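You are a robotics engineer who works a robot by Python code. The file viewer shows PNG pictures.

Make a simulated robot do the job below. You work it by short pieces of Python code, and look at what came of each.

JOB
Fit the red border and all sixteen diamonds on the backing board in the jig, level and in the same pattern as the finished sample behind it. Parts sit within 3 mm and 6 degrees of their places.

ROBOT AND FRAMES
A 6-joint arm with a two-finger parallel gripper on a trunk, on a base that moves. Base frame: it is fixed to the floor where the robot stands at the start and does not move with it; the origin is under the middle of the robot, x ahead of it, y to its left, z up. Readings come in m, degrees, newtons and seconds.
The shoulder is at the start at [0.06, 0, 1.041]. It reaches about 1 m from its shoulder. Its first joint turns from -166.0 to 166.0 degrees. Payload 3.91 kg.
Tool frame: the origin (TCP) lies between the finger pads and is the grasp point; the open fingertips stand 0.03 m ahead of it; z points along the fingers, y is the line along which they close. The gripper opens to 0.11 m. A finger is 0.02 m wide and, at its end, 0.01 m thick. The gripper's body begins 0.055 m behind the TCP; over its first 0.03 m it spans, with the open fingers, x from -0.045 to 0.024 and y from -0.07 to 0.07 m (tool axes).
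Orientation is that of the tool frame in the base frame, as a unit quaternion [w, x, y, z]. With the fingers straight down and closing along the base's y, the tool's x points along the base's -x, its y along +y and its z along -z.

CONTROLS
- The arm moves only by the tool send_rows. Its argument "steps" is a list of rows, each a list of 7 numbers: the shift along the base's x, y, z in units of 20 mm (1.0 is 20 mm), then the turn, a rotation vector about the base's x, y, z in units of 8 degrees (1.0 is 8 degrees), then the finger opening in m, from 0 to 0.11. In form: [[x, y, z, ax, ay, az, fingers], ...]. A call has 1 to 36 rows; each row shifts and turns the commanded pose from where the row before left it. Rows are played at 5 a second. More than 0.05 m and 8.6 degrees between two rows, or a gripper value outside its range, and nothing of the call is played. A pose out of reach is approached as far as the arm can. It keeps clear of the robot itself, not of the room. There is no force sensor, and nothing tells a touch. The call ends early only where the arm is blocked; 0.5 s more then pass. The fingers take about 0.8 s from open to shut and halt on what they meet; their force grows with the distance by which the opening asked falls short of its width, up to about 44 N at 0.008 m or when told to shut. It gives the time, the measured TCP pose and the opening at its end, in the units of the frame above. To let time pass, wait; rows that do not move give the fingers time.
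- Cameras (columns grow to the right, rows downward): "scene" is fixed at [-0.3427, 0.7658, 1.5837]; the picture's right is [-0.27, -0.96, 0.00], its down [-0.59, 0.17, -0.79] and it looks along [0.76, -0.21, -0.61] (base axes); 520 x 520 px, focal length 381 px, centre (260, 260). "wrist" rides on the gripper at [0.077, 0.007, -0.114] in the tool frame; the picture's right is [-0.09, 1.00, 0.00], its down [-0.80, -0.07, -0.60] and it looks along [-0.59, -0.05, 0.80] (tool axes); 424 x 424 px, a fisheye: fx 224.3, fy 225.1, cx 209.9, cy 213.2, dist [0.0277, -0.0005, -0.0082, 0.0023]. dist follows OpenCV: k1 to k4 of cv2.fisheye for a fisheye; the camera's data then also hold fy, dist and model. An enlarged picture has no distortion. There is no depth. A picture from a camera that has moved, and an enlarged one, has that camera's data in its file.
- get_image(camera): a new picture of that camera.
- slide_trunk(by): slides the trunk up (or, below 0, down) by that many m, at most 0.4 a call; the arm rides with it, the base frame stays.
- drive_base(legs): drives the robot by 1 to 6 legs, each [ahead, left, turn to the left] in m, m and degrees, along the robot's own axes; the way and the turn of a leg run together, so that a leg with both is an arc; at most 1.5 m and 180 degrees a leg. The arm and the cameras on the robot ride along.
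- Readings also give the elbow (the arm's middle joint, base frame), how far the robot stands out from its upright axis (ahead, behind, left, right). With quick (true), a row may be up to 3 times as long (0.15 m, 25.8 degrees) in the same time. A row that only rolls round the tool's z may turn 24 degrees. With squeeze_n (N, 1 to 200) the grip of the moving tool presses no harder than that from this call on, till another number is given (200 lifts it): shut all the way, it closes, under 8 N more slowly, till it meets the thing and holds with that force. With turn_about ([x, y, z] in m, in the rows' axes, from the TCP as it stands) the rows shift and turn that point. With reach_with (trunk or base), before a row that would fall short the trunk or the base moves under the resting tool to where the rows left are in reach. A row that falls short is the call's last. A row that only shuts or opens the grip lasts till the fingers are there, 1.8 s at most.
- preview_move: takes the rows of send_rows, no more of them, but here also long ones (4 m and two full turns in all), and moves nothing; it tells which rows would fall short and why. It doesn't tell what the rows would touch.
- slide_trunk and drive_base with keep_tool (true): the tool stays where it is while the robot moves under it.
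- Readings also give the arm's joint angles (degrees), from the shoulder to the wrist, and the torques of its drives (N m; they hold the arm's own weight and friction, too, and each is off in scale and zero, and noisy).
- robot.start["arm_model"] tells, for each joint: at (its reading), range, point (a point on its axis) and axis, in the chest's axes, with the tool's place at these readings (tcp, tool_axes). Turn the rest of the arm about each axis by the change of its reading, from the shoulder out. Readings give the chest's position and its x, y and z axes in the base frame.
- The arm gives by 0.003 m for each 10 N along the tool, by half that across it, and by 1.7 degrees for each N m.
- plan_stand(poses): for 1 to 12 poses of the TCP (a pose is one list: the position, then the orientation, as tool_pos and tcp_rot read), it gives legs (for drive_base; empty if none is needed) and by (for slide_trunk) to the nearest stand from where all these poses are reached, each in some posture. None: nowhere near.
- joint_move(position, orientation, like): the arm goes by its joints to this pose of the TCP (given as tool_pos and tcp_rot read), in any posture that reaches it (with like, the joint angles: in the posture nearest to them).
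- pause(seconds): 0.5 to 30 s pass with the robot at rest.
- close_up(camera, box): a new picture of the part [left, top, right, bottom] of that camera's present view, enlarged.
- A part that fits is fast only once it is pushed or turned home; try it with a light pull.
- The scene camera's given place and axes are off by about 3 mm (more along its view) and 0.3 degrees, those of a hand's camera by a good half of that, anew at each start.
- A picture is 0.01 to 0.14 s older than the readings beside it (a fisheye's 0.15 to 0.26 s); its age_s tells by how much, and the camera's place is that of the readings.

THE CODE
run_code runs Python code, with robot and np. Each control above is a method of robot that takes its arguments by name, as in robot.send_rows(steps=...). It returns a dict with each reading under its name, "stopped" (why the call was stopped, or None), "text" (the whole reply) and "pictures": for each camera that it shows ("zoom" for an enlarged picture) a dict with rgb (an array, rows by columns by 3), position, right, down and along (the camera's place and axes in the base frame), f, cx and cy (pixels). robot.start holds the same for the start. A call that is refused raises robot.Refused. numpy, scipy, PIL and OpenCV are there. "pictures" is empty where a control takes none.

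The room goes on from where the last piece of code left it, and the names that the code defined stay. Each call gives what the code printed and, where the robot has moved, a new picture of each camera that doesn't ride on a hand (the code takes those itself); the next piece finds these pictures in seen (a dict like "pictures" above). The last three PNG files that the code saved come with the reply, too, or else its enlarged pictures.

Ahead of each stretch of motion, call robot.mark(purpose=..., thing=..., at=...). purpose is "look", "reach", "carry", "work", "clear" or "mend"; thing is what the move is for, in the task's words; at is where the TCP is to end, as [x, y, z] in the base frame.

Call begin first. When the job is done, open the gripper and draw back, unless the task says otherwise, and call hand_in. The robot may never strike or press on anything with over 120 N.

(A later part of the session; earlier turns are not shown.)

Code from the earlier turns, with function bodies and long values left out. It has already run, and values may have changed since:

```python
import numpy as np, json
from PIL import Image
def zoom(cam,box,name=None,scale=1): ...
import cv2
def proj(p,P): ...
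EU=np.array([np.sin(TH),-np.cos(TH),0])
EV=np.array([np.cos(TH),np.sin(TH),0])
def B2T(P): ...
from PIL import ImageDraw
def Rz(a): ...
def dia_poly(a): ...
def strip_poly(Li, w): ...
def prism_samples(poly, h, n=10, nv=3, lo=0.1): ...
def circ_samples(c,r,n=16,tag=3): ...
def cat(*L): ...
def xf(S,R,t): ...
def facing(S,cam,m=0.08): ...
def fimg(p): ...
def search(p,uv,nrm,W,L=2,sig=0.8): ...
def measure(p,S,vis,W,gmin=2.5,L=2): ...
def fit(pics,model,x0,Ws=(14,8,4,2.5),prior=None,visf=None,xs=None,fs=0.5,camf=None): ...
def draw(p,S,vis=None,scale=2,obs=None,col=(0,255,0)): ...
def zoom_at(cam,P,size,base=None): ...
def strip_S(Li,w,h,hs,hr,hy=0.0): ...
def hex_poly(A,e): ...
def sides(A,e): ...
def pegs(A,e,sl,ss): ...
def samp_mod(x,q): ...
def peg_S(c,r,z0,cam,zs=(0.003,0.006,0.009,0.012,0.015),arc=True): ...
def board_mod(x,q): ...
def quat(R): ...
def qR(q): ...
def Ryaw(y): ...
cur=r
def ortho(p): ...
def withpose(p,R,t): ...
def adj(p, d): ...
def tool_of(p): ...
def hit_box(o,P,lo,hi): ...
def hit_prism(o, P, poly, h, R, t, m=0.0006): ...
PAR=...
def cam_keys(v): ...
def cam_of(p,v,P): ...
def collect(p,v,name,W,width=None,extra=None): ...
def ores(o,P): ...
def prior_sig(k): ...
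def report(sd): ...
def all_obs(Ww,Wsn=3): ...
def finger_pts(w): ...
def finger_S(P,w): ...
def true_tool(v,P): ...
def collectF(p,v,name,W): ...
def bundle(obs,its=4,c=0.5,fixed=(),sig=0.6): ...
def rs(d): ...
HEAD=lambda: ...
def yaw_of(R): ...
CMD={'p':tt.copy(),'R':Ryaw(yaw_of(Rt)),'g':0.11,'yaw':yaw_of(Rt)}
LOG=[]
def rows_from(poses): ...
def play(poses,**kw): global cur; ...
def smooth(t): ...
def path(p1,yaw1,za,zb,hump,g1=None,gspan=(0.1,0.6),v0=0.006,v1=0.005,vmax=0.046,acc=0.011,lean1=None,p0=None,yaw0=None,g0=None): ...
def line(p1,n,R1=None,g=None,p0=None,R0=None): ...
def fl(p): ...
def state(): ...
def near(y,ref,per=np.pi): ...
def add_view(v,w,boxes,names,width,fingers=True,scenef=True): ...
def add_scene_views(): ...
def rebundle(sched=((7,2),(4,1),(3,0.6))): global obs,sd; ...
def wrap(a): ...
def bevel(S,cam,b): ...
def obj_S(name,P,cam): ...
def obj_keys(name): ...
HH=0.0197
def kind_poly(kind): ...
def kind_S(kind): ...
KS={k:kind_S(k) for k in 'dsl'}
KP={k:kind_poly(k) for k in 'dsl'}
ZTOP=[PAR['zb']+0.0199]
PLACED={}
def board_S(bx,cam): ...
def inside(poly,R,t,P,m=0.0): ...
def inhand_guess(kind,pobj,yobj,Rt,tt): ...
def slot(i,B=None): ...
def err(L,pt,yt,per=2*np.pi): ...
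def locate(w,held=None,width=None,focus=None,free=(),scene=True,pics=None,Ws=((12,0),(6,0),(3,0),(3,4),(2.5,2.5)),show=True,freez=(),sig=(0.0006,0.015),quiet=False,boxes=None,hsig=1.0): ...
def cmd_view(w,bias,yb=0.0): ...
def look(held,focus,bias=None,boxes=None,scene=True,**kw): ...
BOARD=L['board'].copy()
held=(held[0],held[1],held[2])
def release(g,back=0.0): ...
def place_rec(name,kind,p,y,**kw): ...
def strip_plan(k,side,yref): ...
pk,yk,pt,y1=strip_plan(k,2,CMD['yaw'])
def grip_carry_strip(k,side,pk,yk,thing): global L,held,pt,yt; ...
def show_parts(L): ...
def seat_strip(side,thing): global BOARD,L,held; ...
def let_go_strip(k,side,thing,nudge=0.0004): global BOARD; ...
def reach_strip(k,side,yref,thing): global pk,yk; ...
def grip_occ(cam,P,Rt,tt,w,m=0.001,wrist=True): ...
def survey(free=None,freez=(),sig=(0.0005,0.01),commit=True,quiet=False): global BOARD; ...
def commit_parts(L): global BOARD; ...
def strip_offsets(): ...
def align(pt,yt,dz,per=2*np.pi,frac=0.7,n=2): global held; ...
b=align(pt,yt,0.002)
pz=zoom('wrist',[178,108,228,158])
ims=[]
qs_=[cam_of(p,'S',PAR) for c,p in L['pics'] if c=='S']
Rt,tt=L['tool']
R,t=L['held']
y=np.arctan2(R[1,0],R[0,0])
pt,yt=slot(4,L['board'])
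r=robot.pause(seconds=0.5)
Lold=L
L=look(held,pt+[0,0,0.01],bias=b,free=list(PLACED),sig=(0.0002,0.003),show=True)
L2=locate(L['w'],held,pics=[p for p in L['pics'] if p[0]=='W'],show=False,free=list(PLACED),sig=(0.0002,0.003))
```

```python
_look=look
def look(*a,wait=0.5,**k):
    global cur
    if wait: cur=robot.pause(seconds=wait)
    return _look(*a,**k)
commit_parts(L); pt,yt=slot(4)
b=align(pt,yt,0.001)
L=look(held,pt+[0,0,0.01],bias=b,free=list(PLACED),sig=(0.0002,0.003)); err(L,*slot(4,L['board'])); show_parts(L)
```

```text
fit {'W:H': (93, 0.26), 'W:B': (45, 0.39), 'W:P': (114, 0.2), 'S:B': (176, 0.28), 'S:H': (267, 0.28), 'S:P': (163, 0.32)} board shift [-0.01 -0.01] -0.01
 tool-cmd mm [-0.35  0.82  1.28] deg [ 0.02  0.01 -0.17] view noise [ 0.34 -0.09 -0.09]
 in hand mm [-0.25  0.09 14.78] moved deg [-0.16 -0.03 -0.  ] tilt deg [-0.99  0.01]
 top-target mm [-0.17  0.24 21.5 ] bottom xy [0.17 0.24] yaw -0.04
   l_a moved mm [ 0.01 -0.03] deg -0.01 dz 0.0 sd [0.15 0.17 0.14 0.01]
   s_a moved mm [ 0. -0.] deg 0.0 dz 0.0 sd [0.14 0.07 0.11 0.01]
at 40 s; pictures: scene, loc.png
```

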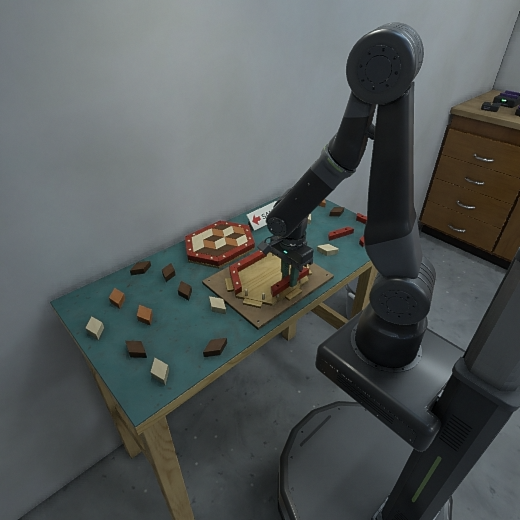

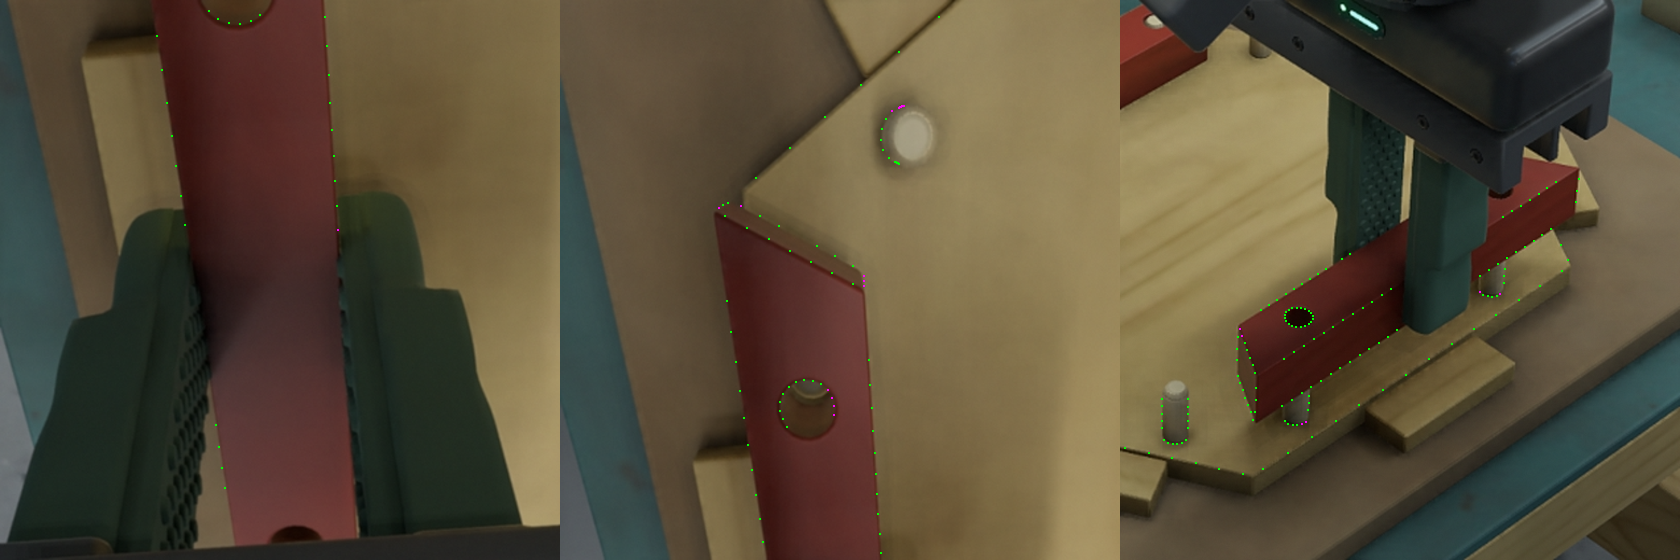

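```python
def seat_strip(side,thing,R0):
    global L,BOARD,held
    commit_parts(L); pt,yt=slot(side); R,t=L['held']; y=np.arctan2(R[1,0],R[0,0]); held=(held[0],R0,L['inhand'][2])
    e=(t-R[:,2]*HH*0.3)-pt; out=np.array([-np.sin(yt),np.cos(yt),0])*0.00015
    b=L['tool'][1]-CMD['p']; dy=-wrap(y-yt); gap=t[2]-pt[2]
    p1=CMD['p']+[out[0]-e[0],out[1]-e[1],-min(0.0012,max(gap-0.022,0))]; R1=Rz(dy)@CMD['R']
    p2=np.r_[p1[:2],CMD['p'][2]-gap-0.0015]
    tr=[(p1,R1,CMD['g']),(p1-[0,0,0.0015],R1,CMD['g']),(p1-[0,0,0.004],R1,CMD['g'])]; tr+=line(p2,4,R1,p0=tr[-1][0],R0=R1)
    robot.mark(purpose='work',thing=thing,at=fl(pt+[0,0,0.015]))
    play(tr); print(cur['joint torques'])
    L=look(held,pt,bias=b+[0,0,0.0015],free=list(PLACED),sig=(0.0003,0.004),wait=0); err(L,*slot(side,L['board'])); show_parts(L)
R0h=inhand_guess('l',pk,PAR['l_b.a'],Ryaw(yk),pk)[1]
seat_strip(4,'long red border strip',R0h)
```

```text
[-1.05, -11.4, -1.11, -1.32, -0.12, 0.29, 0.08]
 fit {'W:H': (87, 0.27), 'W:B': (39, 0.33), 'W:P': (57, 0.23), 'S:B': (92, 0.24), 'S:H': (203, 0.25), 'S:P': (145, 0.5)} board shift [-0.08 -0.19] 0.04
 tool-cmd mm [-0.14  0.66  3.53] deg [ 0.01 -0.05 -0.14] view noise [ 0.23  0.61 -0.47]
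 in hand mm [-0.19  0.07 15.05] moved deg [-0.35 -0.27  0.08] tilt deg [-0.48  0.08]
 top-target mm [0.01 0.05 0.48] bottom xy [0.17 0.03] yaw -0.0
   l_a moved mm [-0.03 -0.01] deg 0.03 dz -0.0 sd [0.22 0.28 0.21 0.01]
   s_a moved mm [-0.13 -0.26] deg 0.03 dz 0.0 sd [0.19 0.08 0.13 0.01]
at 41 s; pictures: scene, loc.png
```

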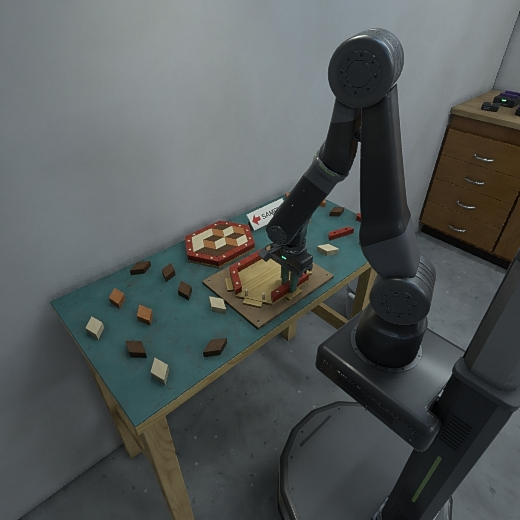

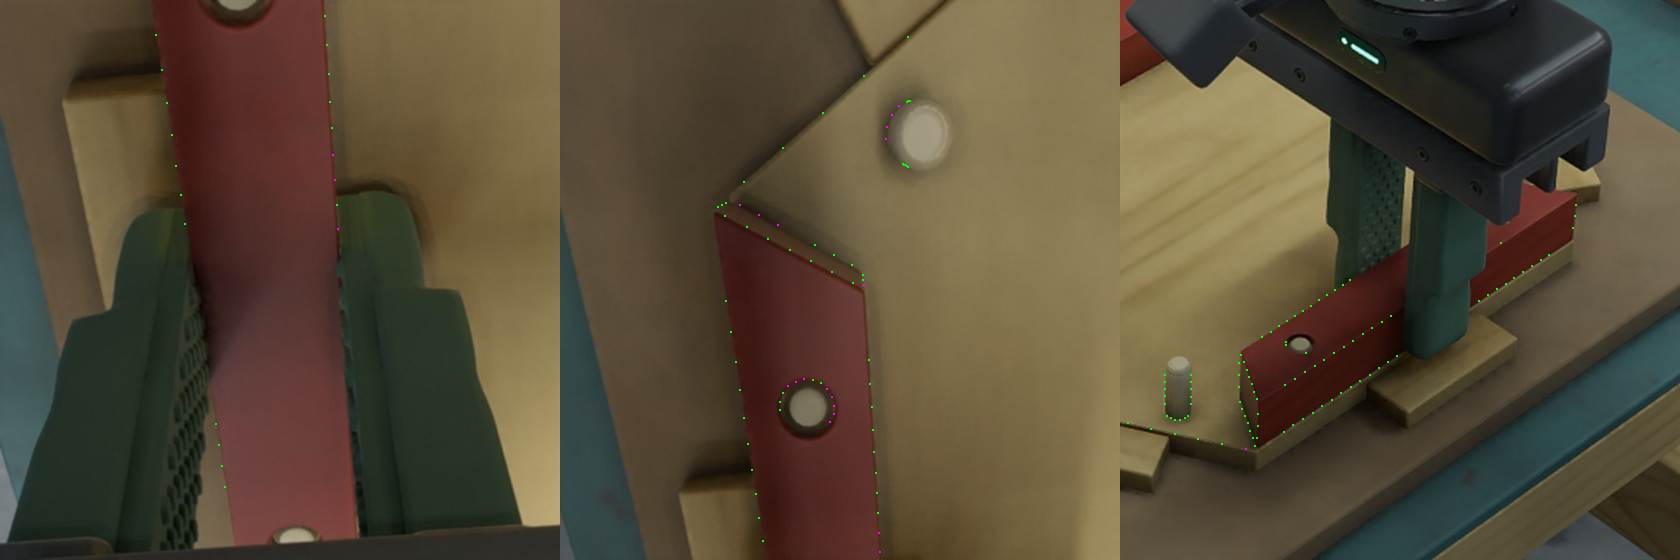

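```python
BIAS=np.array([-0.0005,0.0004,0.0012])
commit_parts(L)
let_go_strip('l_b',4,'long red border strip',0.0003)
reach_strip('s_b',5,HEAD()-np.pi/2,'short red border strip')
print(np.array(cur['tool_pos'])-CMD['p'])
survey(); strip_offsets()
grip_carry_strip('s_b',5,pk,yk,'short red border strip'); R0h=held[1]
```

```text
yaws [-89.6 -82.1 -29.8]
[-0.00080128 -0.00101707  0.00128762]
 survey board shift [0.07 0.06 0.06]
   l_a moved mm [-0.22  0.08] deg 0.05 dz -0.0 sd [0.15 0.19 0.19 0.01]
   s_a moved mm [-0.03 -0.08] deg 0.0 dz -0.0 sd [0.28 0.09 0.19 0.01]
   l_b moved mm [ 0.11 -0.44] deg 0.05 dz 0.0 sd [0.11 0.17 0.12 0.01]
   l_a along, outward mm [0.14 0.  ] deg -0.06
   s_a along, outward mm [ 0.04 -0.25] deg -0.02
   l_b along, outward mm [-0.38  0.19] deg -0.01
 fit {'W:H': (123, 0.27), 'W:P': (168, 0.38), 'W:B': (8, 0.13), 'S:B': (194, 0.19), 'S:H': (164, 0.27), 'S:P': (526, 0.25)} board shift [0.02 0.  ] 0.01
 tool-cmd mm [-0.91  0.14  1.59] deg [ 0.09 -0.04 -0.11] view noise [-0.35 -0.13 -0.53]
 in hand mm [-0.16  0.06 15.52] moved deg [-0.2   0.09 -0.02] tilt deg [ 0.04 -0.3 ]
 top-target mm [-0.27 -0.19 23.86] bottom xy [-0.28 -0.08] yaw -0.1
   l_a moved mm [-0.04  0.01] deg 0.0 dz -0.0 sd [0.13 0.16 0.14 0.01]
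   s_a moved mm [ 0. -0.] deg -0.01 dz 0.0 sd [0.22 0.09 0.15 0.01]
   l_b moved mm [-0.03 -0.02] deg -0.01 dz -0.0 sd [0.08 0.11 0.07 0.01]
at 53 s; pictures: scene, loc.png
```

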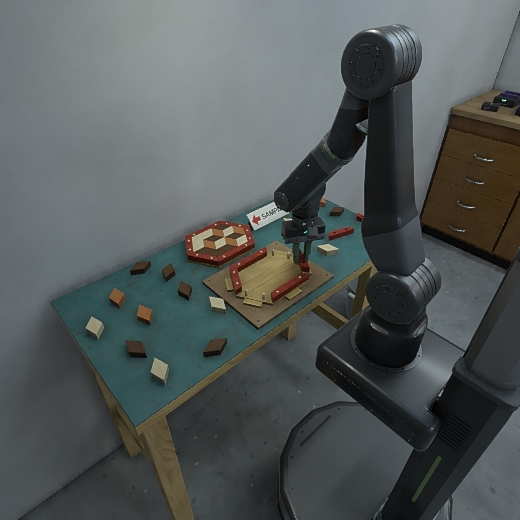

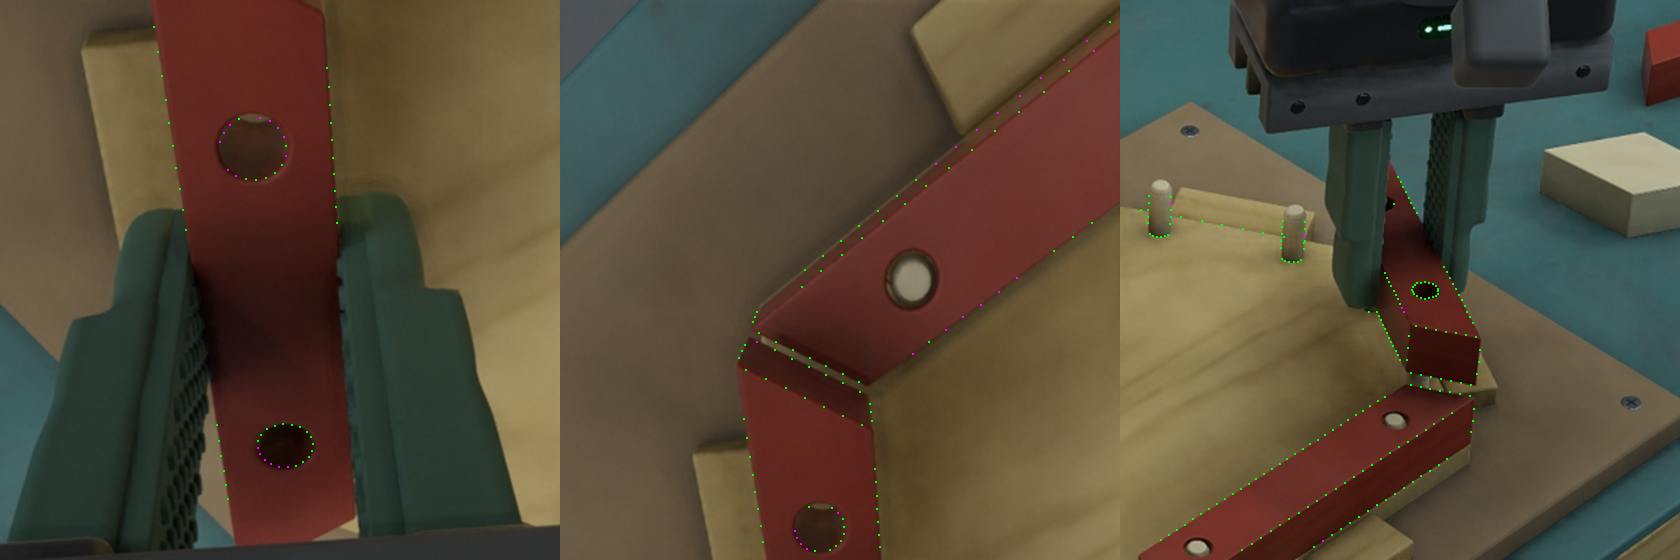

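```python
def wpoly(kind,x): return KP[kind]@Rz(x[2])[:2,:2].T+x[:2]
def sep(A,B):
    best=-1
    for P,Q in((A,B),(B,A)):
        e=np.roll(P,-1,0)-P; n=np.c_[e[:,1],-e[:,0]]; n/=np.linalg.norm(n,axis=1,keepdims=True)
        best=max(best,((Q@n.T).min(0)-(n*P).sum(1)).max())
    return best
def gaps(kind,x,lim=0.004):
    A=wpoly(kind,np.asarray(x)); g={n_:sep(A,wpoly(d['kind'],d['x'])) for n_,d in PLACED.items()}
    return {n_:round(float(v*1000),2) for n_,v in g.items() if v<lim}
commit_parts(L); pt,yt=slot(5); print(gaps('s',[pt[0],pt[1],yt]))
seat_strip(5,'short red border strip',R0h)
```

```text
{'l_b': 0.57}
[-1.7, -12.97, -1.19, -2.98, -0.19, 0.14, -0.11]
 fit {'W:H': (106, 0.32), 'W:P': (127, 0.78), 'S:B': (188, 0.25), 'S:H': (101, 0.42), 'S:P': (539, 0.23)} board shift [-0.22 -0.14] -0.16
 tool-cmd mm [-0.35 -0.25  3.55] deg [ 0.1   0.01 -0.02] view noise [-0.48  0.83 -0.01]
 in hand mm [-0.43  0.02 15.88] moved deg [-0.2  -0.29 -0.19] tilt deg [-0.29 -0.29]
 top-target mm [ 1.29 -0.47  0.11] bottom xy [ 1.39 -0.37] yaw 0.42
   l_a moved mm [-0.2  -0.28] deg -0.18 dz -0.0 sd [0.13 0.16 0.14 0.01]
   s_a moved mm [ 0.05 -0.14] deg -0.07 dz 0.0 sd [0.22 0.09 0.16 0.01]
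   l_b moved mm [-0.27  0.17] deg -0.21 dz -0.0 sd [0.08 0.11 0.08 0.01]
at 54 s; pictures: scene, loc.png
```

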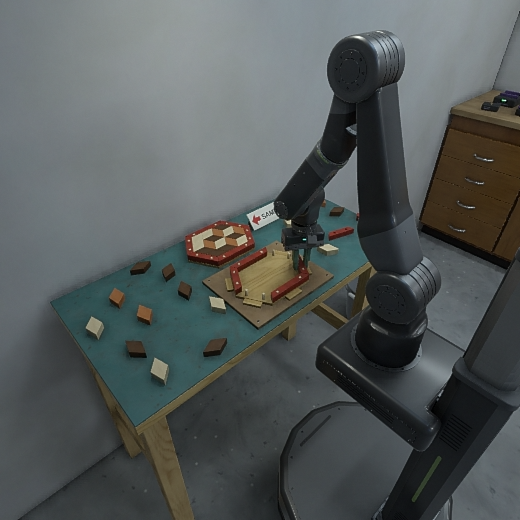

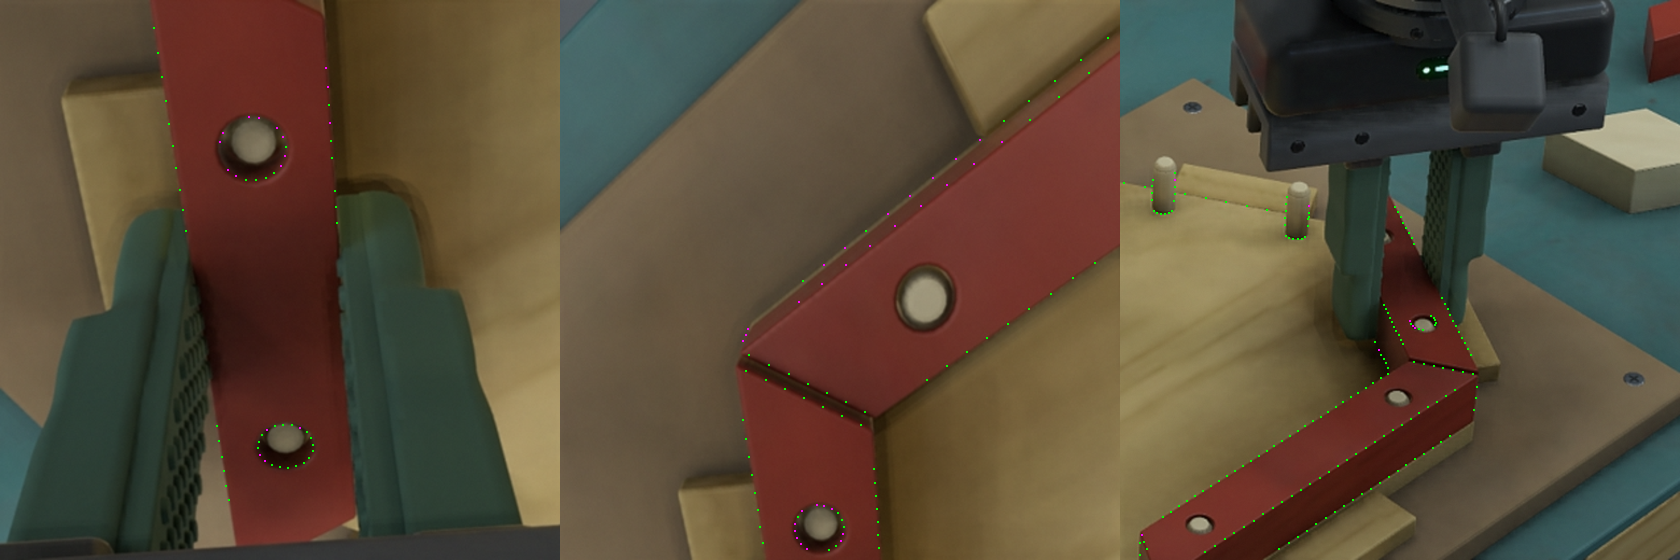

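```python
b=L['tool'][1]-CMD['p']
L=look(held,pt,bias=b,free=list(PLACED),sig=(0.0003,0.004)); err(L,*slot(5,L['board'])); show_parts(L); print(cur['joint torques'])
```

```text
fit {'W:H': (96, 0.27), 'W:P': (126, 0.36), 'S:B': (191, 0.26), 'S:H': (83, 0.33), 'S:P': (541, 0.25)} board shift [-0.23 -0.12] -0.16
 tool-cmd mm [-0.69 -0.09  3.04] deg [ 0.11  0.06 -0.1 ] view noise [ 0.05 -0.41  0.21]
 in hand mm [-0.34  0.05 15.6 ] moved deg [-0.18 -0.12 -0.14] tilt deg [-0.07 -0.28]
 top-target mm [ 0.87 -0.3  -0.13] bottom xy [ 0.89 -0.2 ] yaw 0.29
   l_a moved mm [-0.19 -0.27] deg -0.17 dz -0.0 sd [0.13 0.16 0.14 0.01]
   s_a moved mm [ 0.05 -0.12] deg -0.06 dz 0.0 sd [0.22 0.09 0.16 0.01]
   l_b moved mm [-0.28  0.21] deg -0.18 dz -0.0 sd [0.08 0.11 0.07 0.01]
[-1.27, -13.72, -1.05, -2.81, -0.18, 0.19, -0.04]
at 55 s; pictures: scene, loc.png
```

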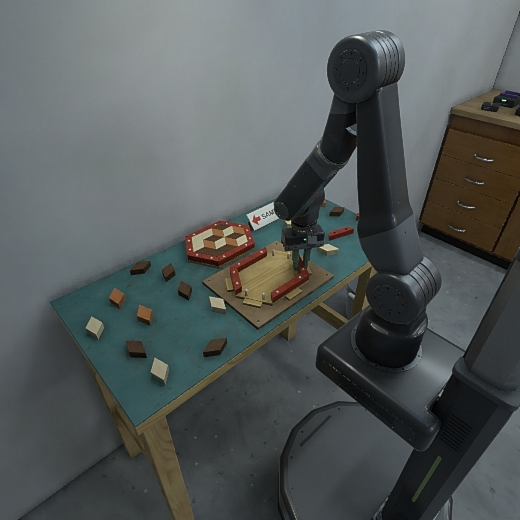

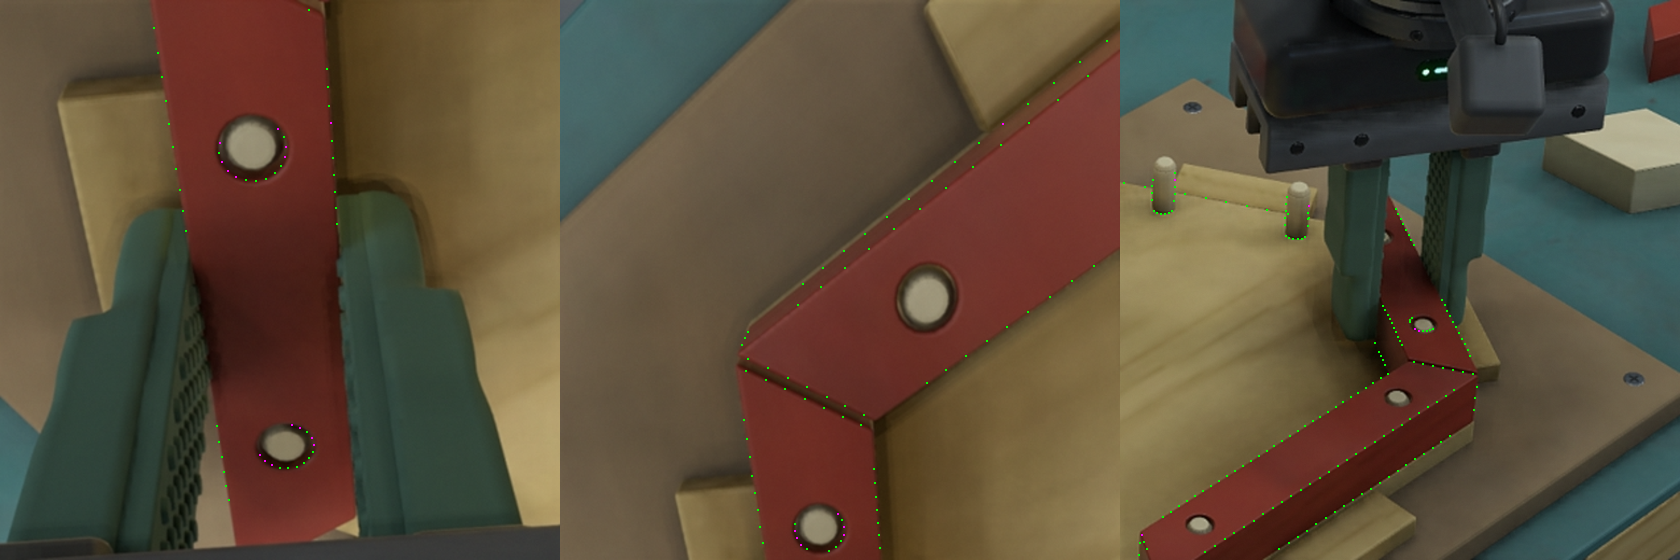

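```python
commit_parts(L)
let_go_strip('s_b',5,'short red border strip',0.0002)
reach_strip('s_d',0,HEAD(),'short red border strip')
print(np.array(cur['tool_pos'])-CMD['p'])
survey(); strip_offsets()
grip_carry_strip('s_d',0,pk,yk,'short red border strip'); R0h=held[1]
pt,yt=slot(0,L['board']); print(gaps('s',[pt[0],pt[1],yt]))
```

```text
yaws [-29.7   2.9  30.1]
[-0.00234623 -0.00120537  0.00028762]
 survey board shift [-0.05 -0.02 -0.04]
   l_a moved mm [-0.03 -0.1 ] deg -0.03 dz 0.0 sd [0.14 0.19 0.18 0.01]
   s_a moved mm [ 0.02 -0.03] deg -0.1 dz -0.0 sd [0.28 0.09 0.19 0.01]
   l_b moved mm [ 0.03 -0.07] deg -0.09 dz 0.0 sd [0.11 0.17 0.13 0.01]
   s_b moved mm [-0.14 -0.41] deg -0.06 dz -0.0 sd [0.3  0.1  0.22 0.01]
   l_a along, outward mm [ 0.07 -0.11] deg -0.07
   s_a along, outward mm [ 0.04 -0.28] deg -0.0
   l_b along, outward mm [-0.39  0.1 ] deg -0.1
   s_b along, outward mm [0.01 0.38] deg -0.02
 fit {'W:H': (125, 0.26), 'W:P': (211, 0.49), 'S:B': (188, 0.21), 'S:H': (333, 0.19), 'S:P': (701, 0.32)} board shift [-0.02  0.01] -0.0
 tool-cmd mm [-0.49 -0.96  1.38] deg [-0.09  0.1  -0.06] view noise [-0.81 -0.44 -0.76]
 in hand mm [-0.53  0.12 15.84] moved deg [ 0.04 -0.03 -0.05] tilt deg [0.04 0.08]
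 top-target mm [ 0.19 -0.89 23.34] bottom xy [ 0.18 -0.92] yaw -0.0
   l_a moved mm [-0.07 -0.02] deg -0.04 dz -0.0 sd [0.11 0.14 0.14 0.01]
   s_a moved mm [ 0.   -0.01] deg -0.01 dz -0.0 sd [0.22 0.09 0.15 0.01]
   l_b moved mm [-0.01 -0.02] deg -0.01 dz 0.0 sd [0.1  0.15 0.08 0.01]
   s_b moved mm [-0.08 -0.04] deg 0.0 dz -0.0 sd [0.16 0.06 0.1  0.01]
{'l_a': 0.58, 's_b': 0.85}
at 66 s; pictures: scene, loc.png
```

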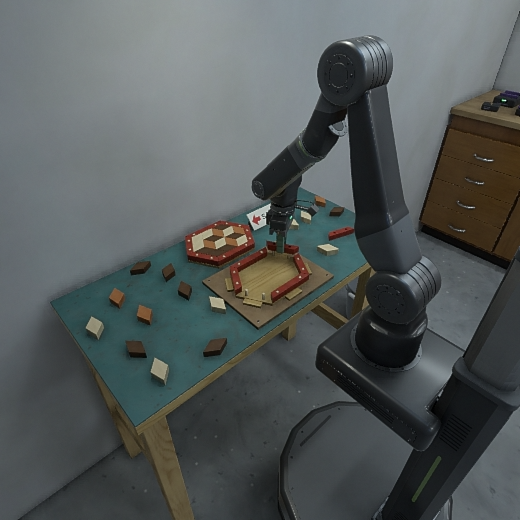

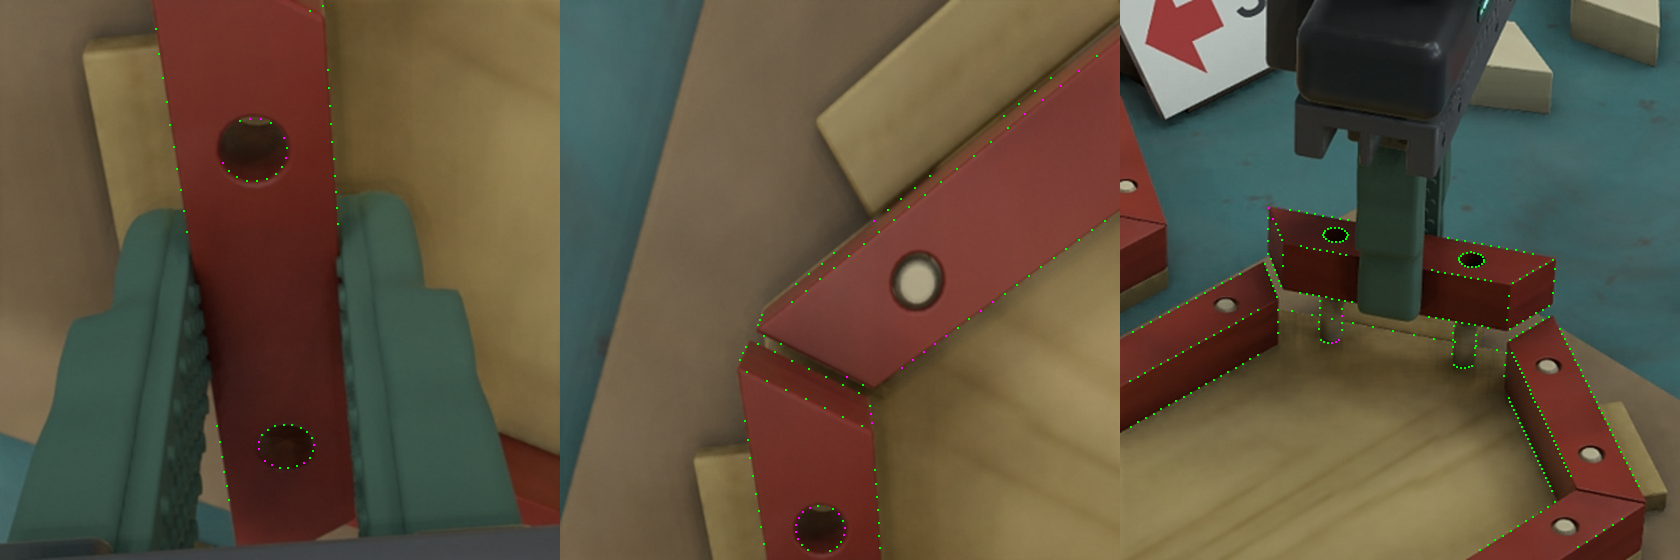

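```python
def seat_strip(side,thing,R0):
    global L,BOARD,held
    commit_parts(L); pt,yt=slot(side); R,t=L['held']; y=np.arctan2(R[1,0],R[0,0]); held=(held[0],R0,L['inhand'][2])
    e=(t-R[:,2]*HH*0.3)-pt; out=np.array([-np.sin(yt),np.cos(yt),0])*0.0002
    b=L['tool'][1]-CMD['p']; dy=-wrap(y-yt); gap=t[2]-pt[2]
    p1=CMD['p']+[out[0]-e[0],out[1]-e[1],-min(0.0012,max(gap-0.0215,0))]; R1=Rz(dy)@CMD['R']
    p2=np.r_[p1[:2],CMD['p'][2]-gap-0.0015]
    tr=[(p1,R1,CMD['g']),(p1-[0,0,0.0015],R1,CMD['g']),(p1-[0,0,0.004],R1,CMD['g'])]; tr+=line(p2,5,R1,p0=tr[-1][0],R0=R1)
    robot.mark(purpose='work',thing=thing,at=fl(pt+[0,0,0.015]))
    play(tr)
    L=look(held,pt,bias=b+[0,0,0.0015],free=list(PLACED),sig=(0.0003,0.004)); err(L,*slot(side,L['board'])); show_parts(L); print(cur['joint torques'])
def finish_strip(side,thing,R0):
    global L,held
    commit_parts(L); pt,yt=slot(side); pt=pt+np.array([-np.sin(yt),np.cos(yt),0])*0.0002
    e=np.linalg.norm((L['held'][1]-pt)[:2])
    if e>0.0005:
        b=align(pt,yt,max(L['held'][1][2]-pt[2]-0.0218,0),frac=0.3); held=(held[0],R0,held[2])
        L=look(held,pt+[0,0,0.01],bias=b,free=list(PLACED),sig=(0.0002,0.003),show=False); err(L,pt,yt)
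        e=np.linalg.norm((L['held'][1]-pt)[:2])
    if e<0.0006: seat_strip(side,thing,R0)
    else: print('still off',e)
finish_strip(0,'short red border strip',R0h)
```

```text
fit {'W:H': (124, 0.26), 'W:P': (213, 0.49), 'S:B': (179, 0.21), 'S:H': (343, 0.16), 'S:P': (702, 0.32)} board shift [0.02 0.01] 0.01
 tool-cmd mm [-0.26 -1.75  1.37] deg [-0.09  0.1  -0.02] view noise [-0.69 -0.06 -0.26]
 in hand mm [-0.63  0.1  16.05] moved deg [-0.02 -0.09 -0.05] tilt deg [0.07 0.  ]
 top-target mm [ 0.3  -0.71 21.59] bottom xy [ 0.28 -0.71] yaw 0.03
still off 0.0007685812711101417
at 67 s; pictures: scene, 323_zoom.png, 324_zoom.png, 325_zoom.png
```

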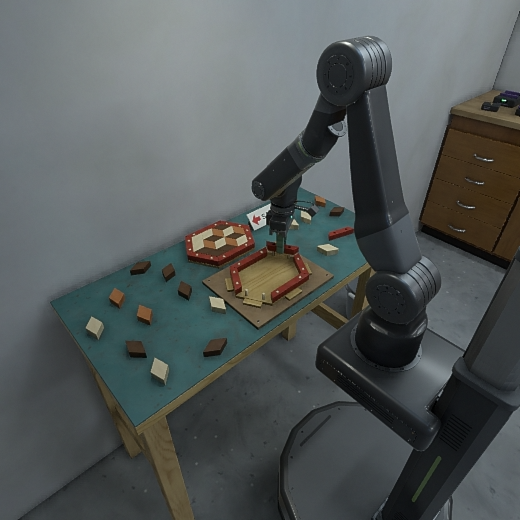

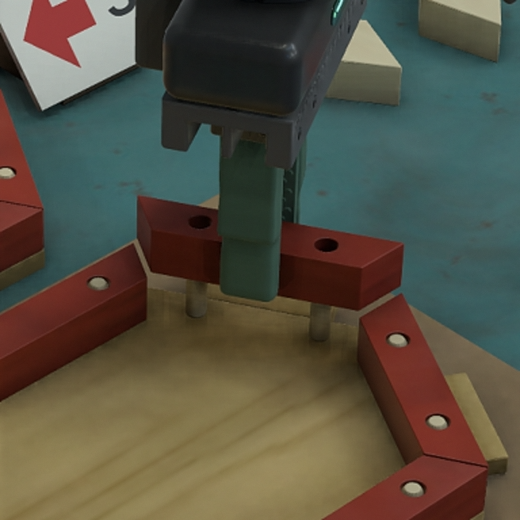

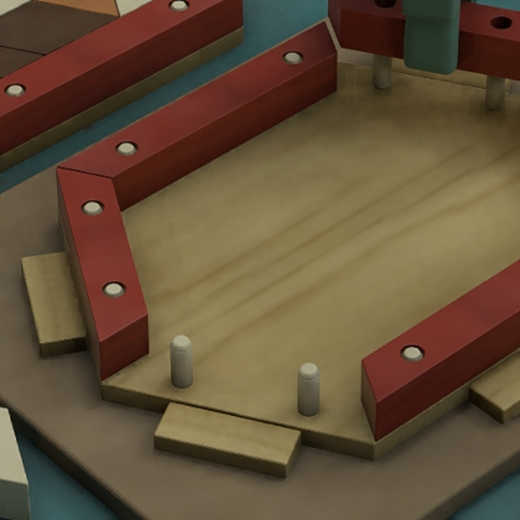

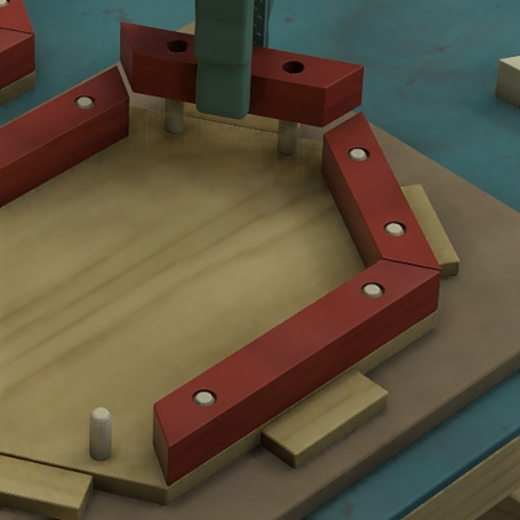

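```python
b=L['tool'][1]-CMD['p']; commit_parts(L); pt,yt=slot(0); pt=pt+np.array([-np.sin(yt),np.cos(yt),0])*0.0002
play(line(CMD['p']+[-0.0003,0.0008,0],3))
L=look(held,pt+[0,0,0.01],bias=b,free=list(PLACED),sig=(0.0002,0.003)); err(L,pt,yt)
if np.linalg.norm((L['held'][1]-pt)[:2])<0.0005: seat_strip(0,'short red border strip',R0h)
```

```text
fit {'W:H': (125, 0.29), 'W:P': (212, 0.53), 'S:B': (178, 0.21), 'S:H': (345, 0.17), 'S:P': (682, 0.34)} board shift [-0.   -0.01] -0.01
 tool-cmd mm [ 0.64 -1.5   1.15] deg [-0.07  0.08 -0.02] view noise [-0.56  0.72  0.64]
 in hand mm [-0.64  0.1  16.09] moved deg [ 0.03 -0.04 -0.04] tilt deg [0.03 0.06]
 top-target mm [ 0.89  0.34 21.32] bottom xy [0.88 0.32] yaw 0.02
at 69 s; pictures: scene, loc.png
```

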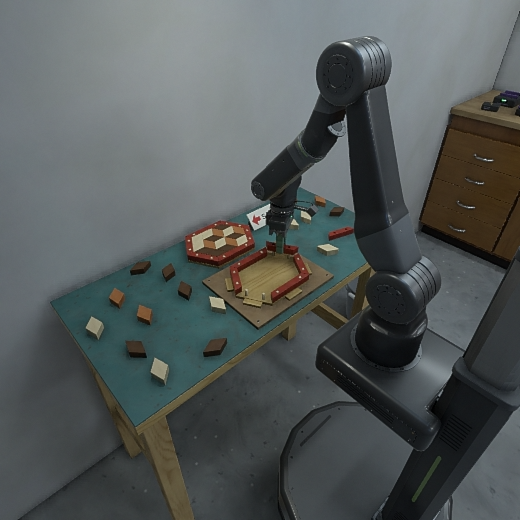

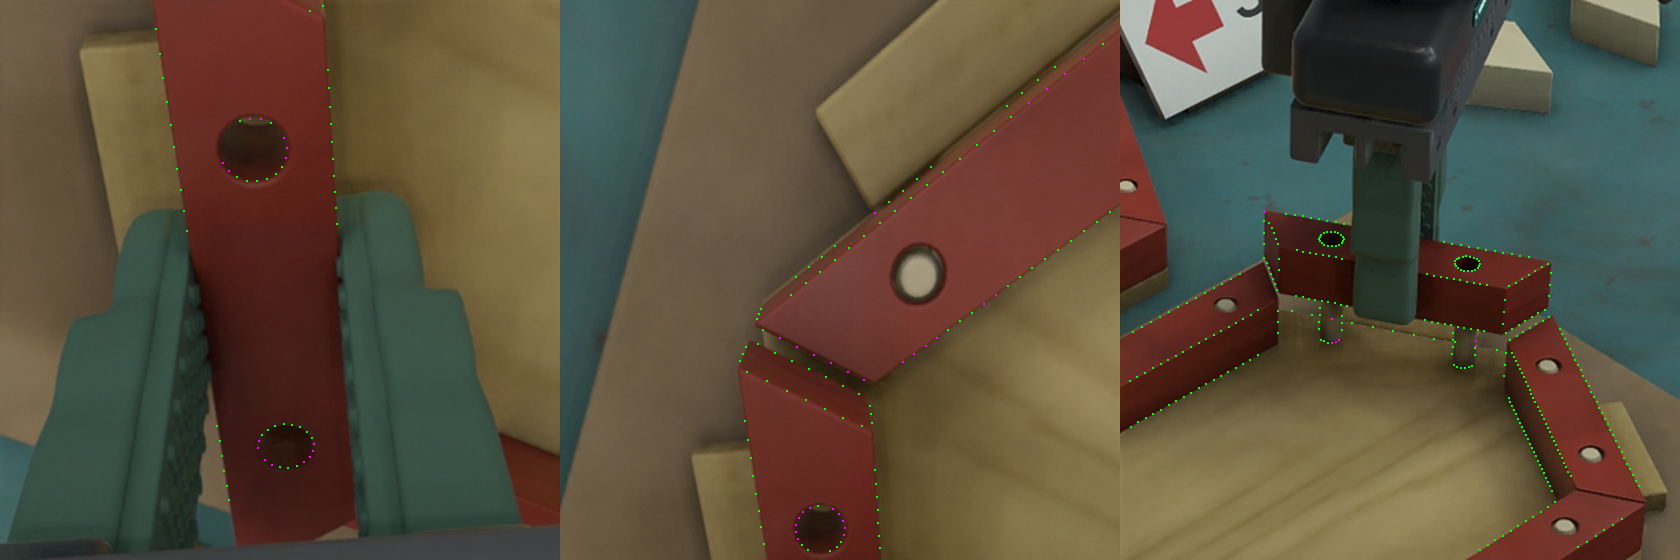

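```python
for p,R,r in LOG[-22:]:
    print(r['time_s'],p.round(4),'read-cmd',((np.array(r['tool_pos'])-p)*1000).round(1),r['chest position'],r['chest axes'][2][:2],r['robot x, y, heading'],r['joint angles'],r['trunk travel left (down, up)'])
print(cur['text'])
```

```text
20.7 [0.2975 0.7423 0.883 ] read-cmd [-1.5  0.3  1.1] [0.0981, 0.2902, 1.0406] [-0.0001, 0.0014] [0.097, 0.2873, 26.4] [-53.0, 41.8, 0.0, 97.5, 0.4, 40.7, 146.2] [-0.456, 0.084]
21.8 [0.2975 0.7423 0.883 ] read-cmd [-1.4  0.3  1. ] [0.0982, 0.2903, 1.0406] [0.0, 0.0015] [0.097, 0.2873, 26.4] [-53.0, 41.8, 0.0, 97.6, 0.3, 40.6, 146.7] [-0.456, 0.084]
25.0 [0.4539 0.6125 0.9279] read-cmd [-1.2  2.1 -0.1] [0.098, 0.2888, 1.0418] [0.0005, 0.001] [0.097, 0.2873, 26.4] [-27.0, 34.3, 0.0, 101.0, 0.0, 44.7, 56.7] [-0.456, 0.084]
26.6 [0.4531 0.612  0.9012] read-cmd [-2.1  1.3  3.1] [0.0977, 0.2886, 1.042] [0.0003, 0.0008] [0.097, 0.2873, 26.4] [-27.1, 37.1, 0.0, 102.1, 0.0, 40.8, 56.9] [-0.456, 0.084]
27.6 [0.4532 0.6126 0.9032] read-cmd [-2.1  1.1 -0.2] [0.0979, 0.2889, 1.0418] [0.0005, 0.001] [0.097, 0.2873, 26.4] [-27.3, 37.2, 0.0, 102.0, -0.1, 40.9, 57.1] [-0.456, 0.084]
31.4 [0.6483 0.2863 0.8826] read-cmd [-2.  -0.3  0.5] [0.0992, 0.2881, 1.0421] [0.0014, -0.0001] [0.097, 0.2873, 26.4] [22.3, 45.5, 0.0, 89.5, 0.2, 45.0, 64.2] [-0.456, 0.084]
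33.3 [0.6483 0.2863 0.8826] read-cmd [-2.1  0.8  1.4] [0.0992, 0.288, 1.0421] [0.0014, -0.0002] [0.097, 0.2873, 26.4] [22.2, 45.4, 0.0, 89.5, 0.1, 44.9, 64.3] [-0.456, 0.084]
37.1 [0.3871 0.4793 0.9275] read-cmd [-1.5  0.9 -0. ] [0.0981, 0.2884, 1.0409] [0.0003, 0.0005] [0.097, 0.2873, 26.4] [-21.6, 22.3, 0.0, 123.2, 0.3, 34.5, 111.1] [-0.456, 0.084]
37.8 [0.3864 0.478  0.9255] read-cmd [-0.5 -0.5  0.2] [0.0981, 0.2884, 1.0409] [0.0003, 0.0005] [0.097, 0.2873, 26.4] [-21.4, 22.5, 0.0, 123.5, 0.4, 34.0, 110.8] [-0.456, 0.084]
39.1 [0.3861 0.479  0.9245] read-cmd [-1.1 -0.1 -0.8] [0.0981, 0.2884, 1.0409] [0.0003, 0.0005] [0.097, 0.2873, 26.4] [-21.6, 22.7, 0.0, 123.5, 0.3, 33.9, 111.0] [-0.456, 0.084]
41.3 [0.386  0.4787 0.9015] read-cmd [-0.6  0.4  2.1] [0.0979, 0.2883, 1.0412] [0.0, 0.0004] [0.097, 0.2873, 26.4] [-21.5, 26.6, 0.0, 124.5, 0.4, 28.9, 110.9] [-0.456, 0.084]
42.1 [0.3857 0.4786 0.9035] read-cmd [-2.7 -0.3 -0.1] [0.0981, 0.2884, 1.0409] [0.0003, 0.0005] [0.097, 0.2873, 26.4] [-21.7, 26.5, 0.0, 124.6, 0.4, 28.8, 111.0] [-0.456, 0.084]
46.2 [0.5686 0.1369 0.8824] read-cmd [-0.8 -1.   1.3] [0.0976, 0.2882, 1.0413] [0.0011, -0.0007] [0.097, 0.2873, 26.4] [41.4, 41.9, 0.0, 97.4, 0.3, 40.6, 40.3] [-0.456, 0.084]
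48.6 [0.5686 0.1369 0.8824] read-cmd [-0.7 -1.1  1. ] [0.0977, 0.2881, 1.0413] [0.0012, -0.0007] [0.097, 0.2873, 26.4] [41.3, 42.0, 0.0, 97.5, -0.2, 40.5, 40.8] [-0.456, 0.084]
52.1 [0.4621 0.4174 0.9273] read-cmd [-1.5  0.7  0.3] [0.098, 0.2889, 1.0413] [0.0006, 0.0003] [0.097, 0.2873, 26.4] [-3.4, 25.7, 0.0, 117.1, 0.2, 37.1, 33.1] [-0.456, 0.084]
54.2 [0.4624 0.4174 0.902 ] read-cmd [-1.1  0.2  1.3] [0.0979, 0.2889, 1.0414] [0.0005, 0.0002] [0.097, 0.2873, 26.4] [-3.4, 29.6, 0.0, 118.2, 0.0, 32.1, 33.3] [-0.456, 0.084]
55.5 [0.4624 0.4172 0.904 ] read-cmd [-1.3  1.1  0.4] [0.0981, 0.289, 1.0413] [0.0006, 0.0003] [0.097, 0.2873, 26.4] [-3.2, 29.5, 0.0, 117.9, 0.5, 32.8, 32.7] [-0.456, 0.084]
59.6 [0.6588 0.0887 0.8824] read-cmd [-2.3 -1.2  0.3] [0.0988, 0.2868, 1.0409] [0.0014, -0.0009] [0.097, 0.2873, 26.4] [43.8, 50.4, 0.0, 78.5, 0.0, 51.1, -46.8] [-0.456, 0.084]
61.5 [0.6588 0.0887 0.8824] read-cmd [-2.3  0.1  1.3] [0.0988, 0.2868, 1.0409] [0.0014, -0.0009] [0.097, 0.2873, 26.4] [43.8, 50.3, 0.0, 78.5, 0.0, 51.0, -46.9] [-0.456, 0.084]
65.4 [0.5326 0.4528 0.9273] read-cmd [-1.5  1.6 -0.2] [0.0993, 0.288, 1.0408] [0.0009, 0.0004] [0.097, 0.2873, 26.4] [-2.8, 32.7, 0.0, 104.3, 0.1, 43.3, -27.5] [-0.456, 0.084]
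66.7 [0.5326 0.4536 0.9258] read-cmd [-0.8 -0.4  0. ] [0.0993, 0.288, 1.0408] [0.0008, 0.0004] [0.097, 0.2873, 26.4] [-2.8, 32.9, 0.0, 104.3, 0.1, 43.0, -27.5] [-0.456, 0.084]
68.3 [0.5323 0.4544 0.9258] read-cmd [-1.6 -0.2 -0.6] [0.0993, 0.288, 1.0408] [0.0008, 0.0004] [0.097, 0.2873, 26.4] [-2.9, 33.0, 0.0, 104.2, 0.1, 43.1, -27.4] [-0.456, 0.084]
time_s: 68.8
tool_pos: [0.5307, 0.4542, 0.9252]
tcp_rot: [-0.002, -0.475, 0.88, 0.001]
grip_width: 0.0188
joint angles: [-2.9, 33.0, 0.0, 104.2, 0.1, 43.1, -27.4]
joint torques: [-1.05, -17.2, -1.08, -4.48, -0.64, 0.23, 0.04]
elbow: [0.3194, 0.4111, 1.4303]
trunk travel left (down, up): [-0.456, 0.084]
robot x, y, heading: [0.097, 0.2873, 26.4]
stands out: [0.512, 0.28, 0.28, 0.28]
chest position: [0.0993, 0.2881, 1.0408]
chest axes: [[0.895, 0.4461, -0.001], [-0.4461, 0.895, 0.0], [0.0008, 0.0004, 1.0]]
at 69 s; pictures: none, as the robot has not moved
```

```python
b=L['tool'][1]-CMD['p']
L=look(held,pt+[0,0,0.01],bias=b,free=list(PLACED),sig=(0.0002,0.003),show=False); err(L,pt,yt)
play([(CMD['p'],CMD['R'],CMD['g'])]*2)
L=look(held,pt+[0,0,0.01],bias=b,free=list(PLACED),sig=(0.0002,0.003)); err(L,pt,yt)
```

```text
fit {'W:H': (122, 0.26), 'W:P': (212, 0.52), 'S:B': (177, 0.19), 'S:H': (345, 0.18), 'S:P': (681, 0.33)} board shift [-0.   -0.01] -0.01
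 tool-cmd mm [ 0.7  -1.5   1.11] deg [-0.07  0.12 -0.02] view noise [-0.11  0.31  0.07]
 in hand mm [-0.63  0.1  16.06] moved deg [ 0.05 -0.05 -0.05] tilt deg [0.04 0.05]
 top-target mm [ 0.93  0.33 21.31] bottom xy [0.91 0.31] yaw 0.03
 fit {'W:H': (124, 0.3), 'W:P': (212, 0.52), 'S:B': (177, 0.2), 'S:H': (345, 0.18), 'S:P': (681, 0.33)} board shift [-0.01 -0.02] -0.01
 tool-cmd mm [ 0.7  -1.49  1.12] deg [-0.07  0.12 -0.02] view noise [-0.12  0.33  0.07]
 in hand mm [-0.62  0.1  16.07] moved deg [ 0.06 -0.06 -0.05] tilt deg [0.04 0.06]
 top-target mm [ 0.94  0.33 21.31] bottom xy [0.92 0.31] yaw 0.03
at 70 s; pictures: scene, loc.png
```

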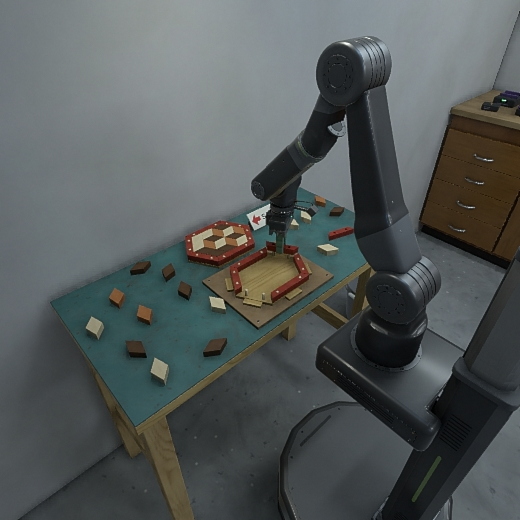

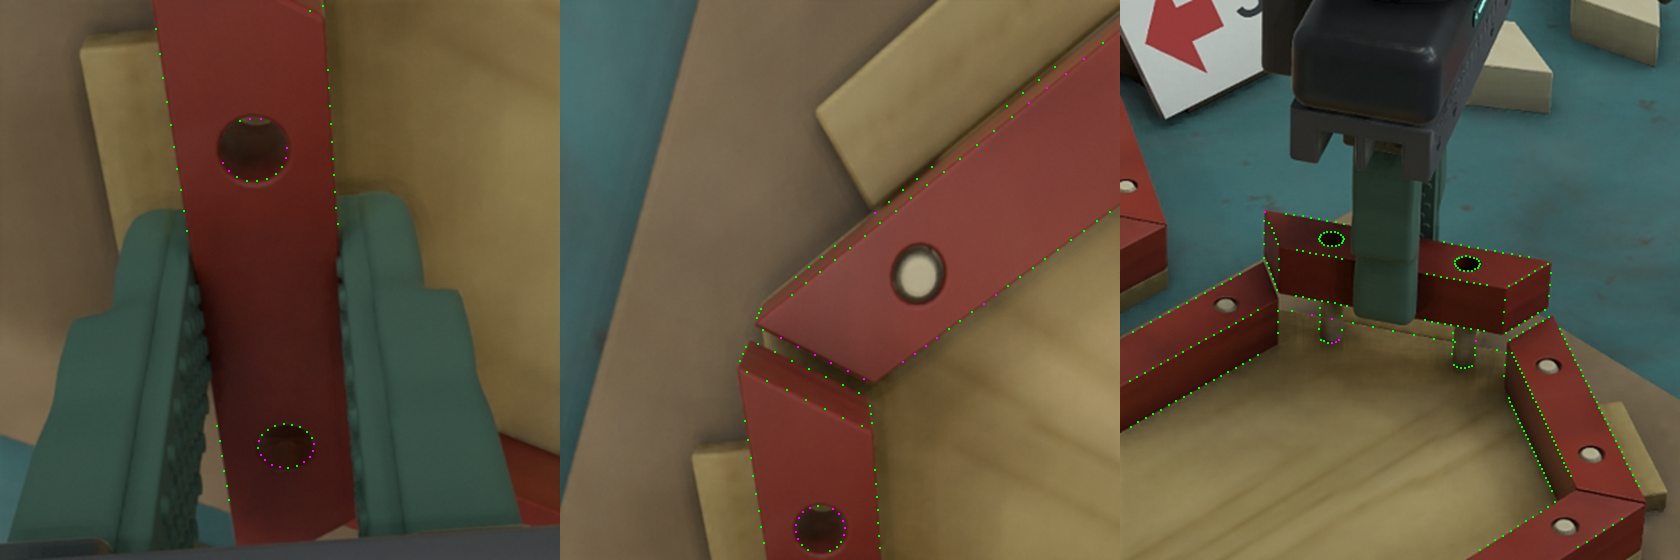

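```python
HIST=[]
def nudge(d,n=2,dy=0.0,focus=None,show=False,free=None,sig=(0.0002,0.003)):
    global L
    b=L['tool'][1]-CMD['p']; Rb=L['tool'][0]@CMD['R'].T
    play(line(CMD['p']+d,n,Rz(dy)@CMD['R']))
    L=look(held,focus,bias=b,free=list(PLACED) if free is None else free,sig=sig,show=show)
    b2=L['tool'][1]-CMD['p']; HIST.append((np.array(d),n,b2-b))
    print(' cmd uvz',(np.r_[d@EU,d@EV,d[2]]*1000).round(2),'extra uvz',(np.r_[(b2-b)@EU,(b2-b)@EV,(b2-b)[2]]*1000).round(2),cur['joint angles'])
e=L['held'][1]-pt
nudge(np.array([-e[0],-e[1],-0.0005]),2,focus=pt+[0,0,0.01],show=True); err(L,pt,yt)
```

```text
fit {'W:H': (122, 0.25), 'W:P': (202, 0.5), 'S:B': (174, 0.2), 'S:H': (351, 0.18), 'S:P': (666, 0.34)} board shift [-0.01 -0.  ] 0.0
 tool-cmd mm [-0.17 -1.49  1.3 ] deg [-0.07  0.15 -0.02] view noise [ 0.56  0.02 -0.45]
 in hand mm [-0.63  0.1  16.02] moved deg [ 0.06 -0.1  -0.05] tilt deg [0.04 0.02]
 cmd uvz [-0.12 -0.99 -0.5 ] extra uvz [-0.39 -0.78  0.18] [-2.9, 32.8, 0.0, 104.5, 0.1, 42.9, -27.3]
 top-target mm [-8.800e-01  1.000e-02  2.103e+01] bottom xy [-0.89  0.  ] yaw 0.03
at 72 s; pictures: scene, loc.png
```

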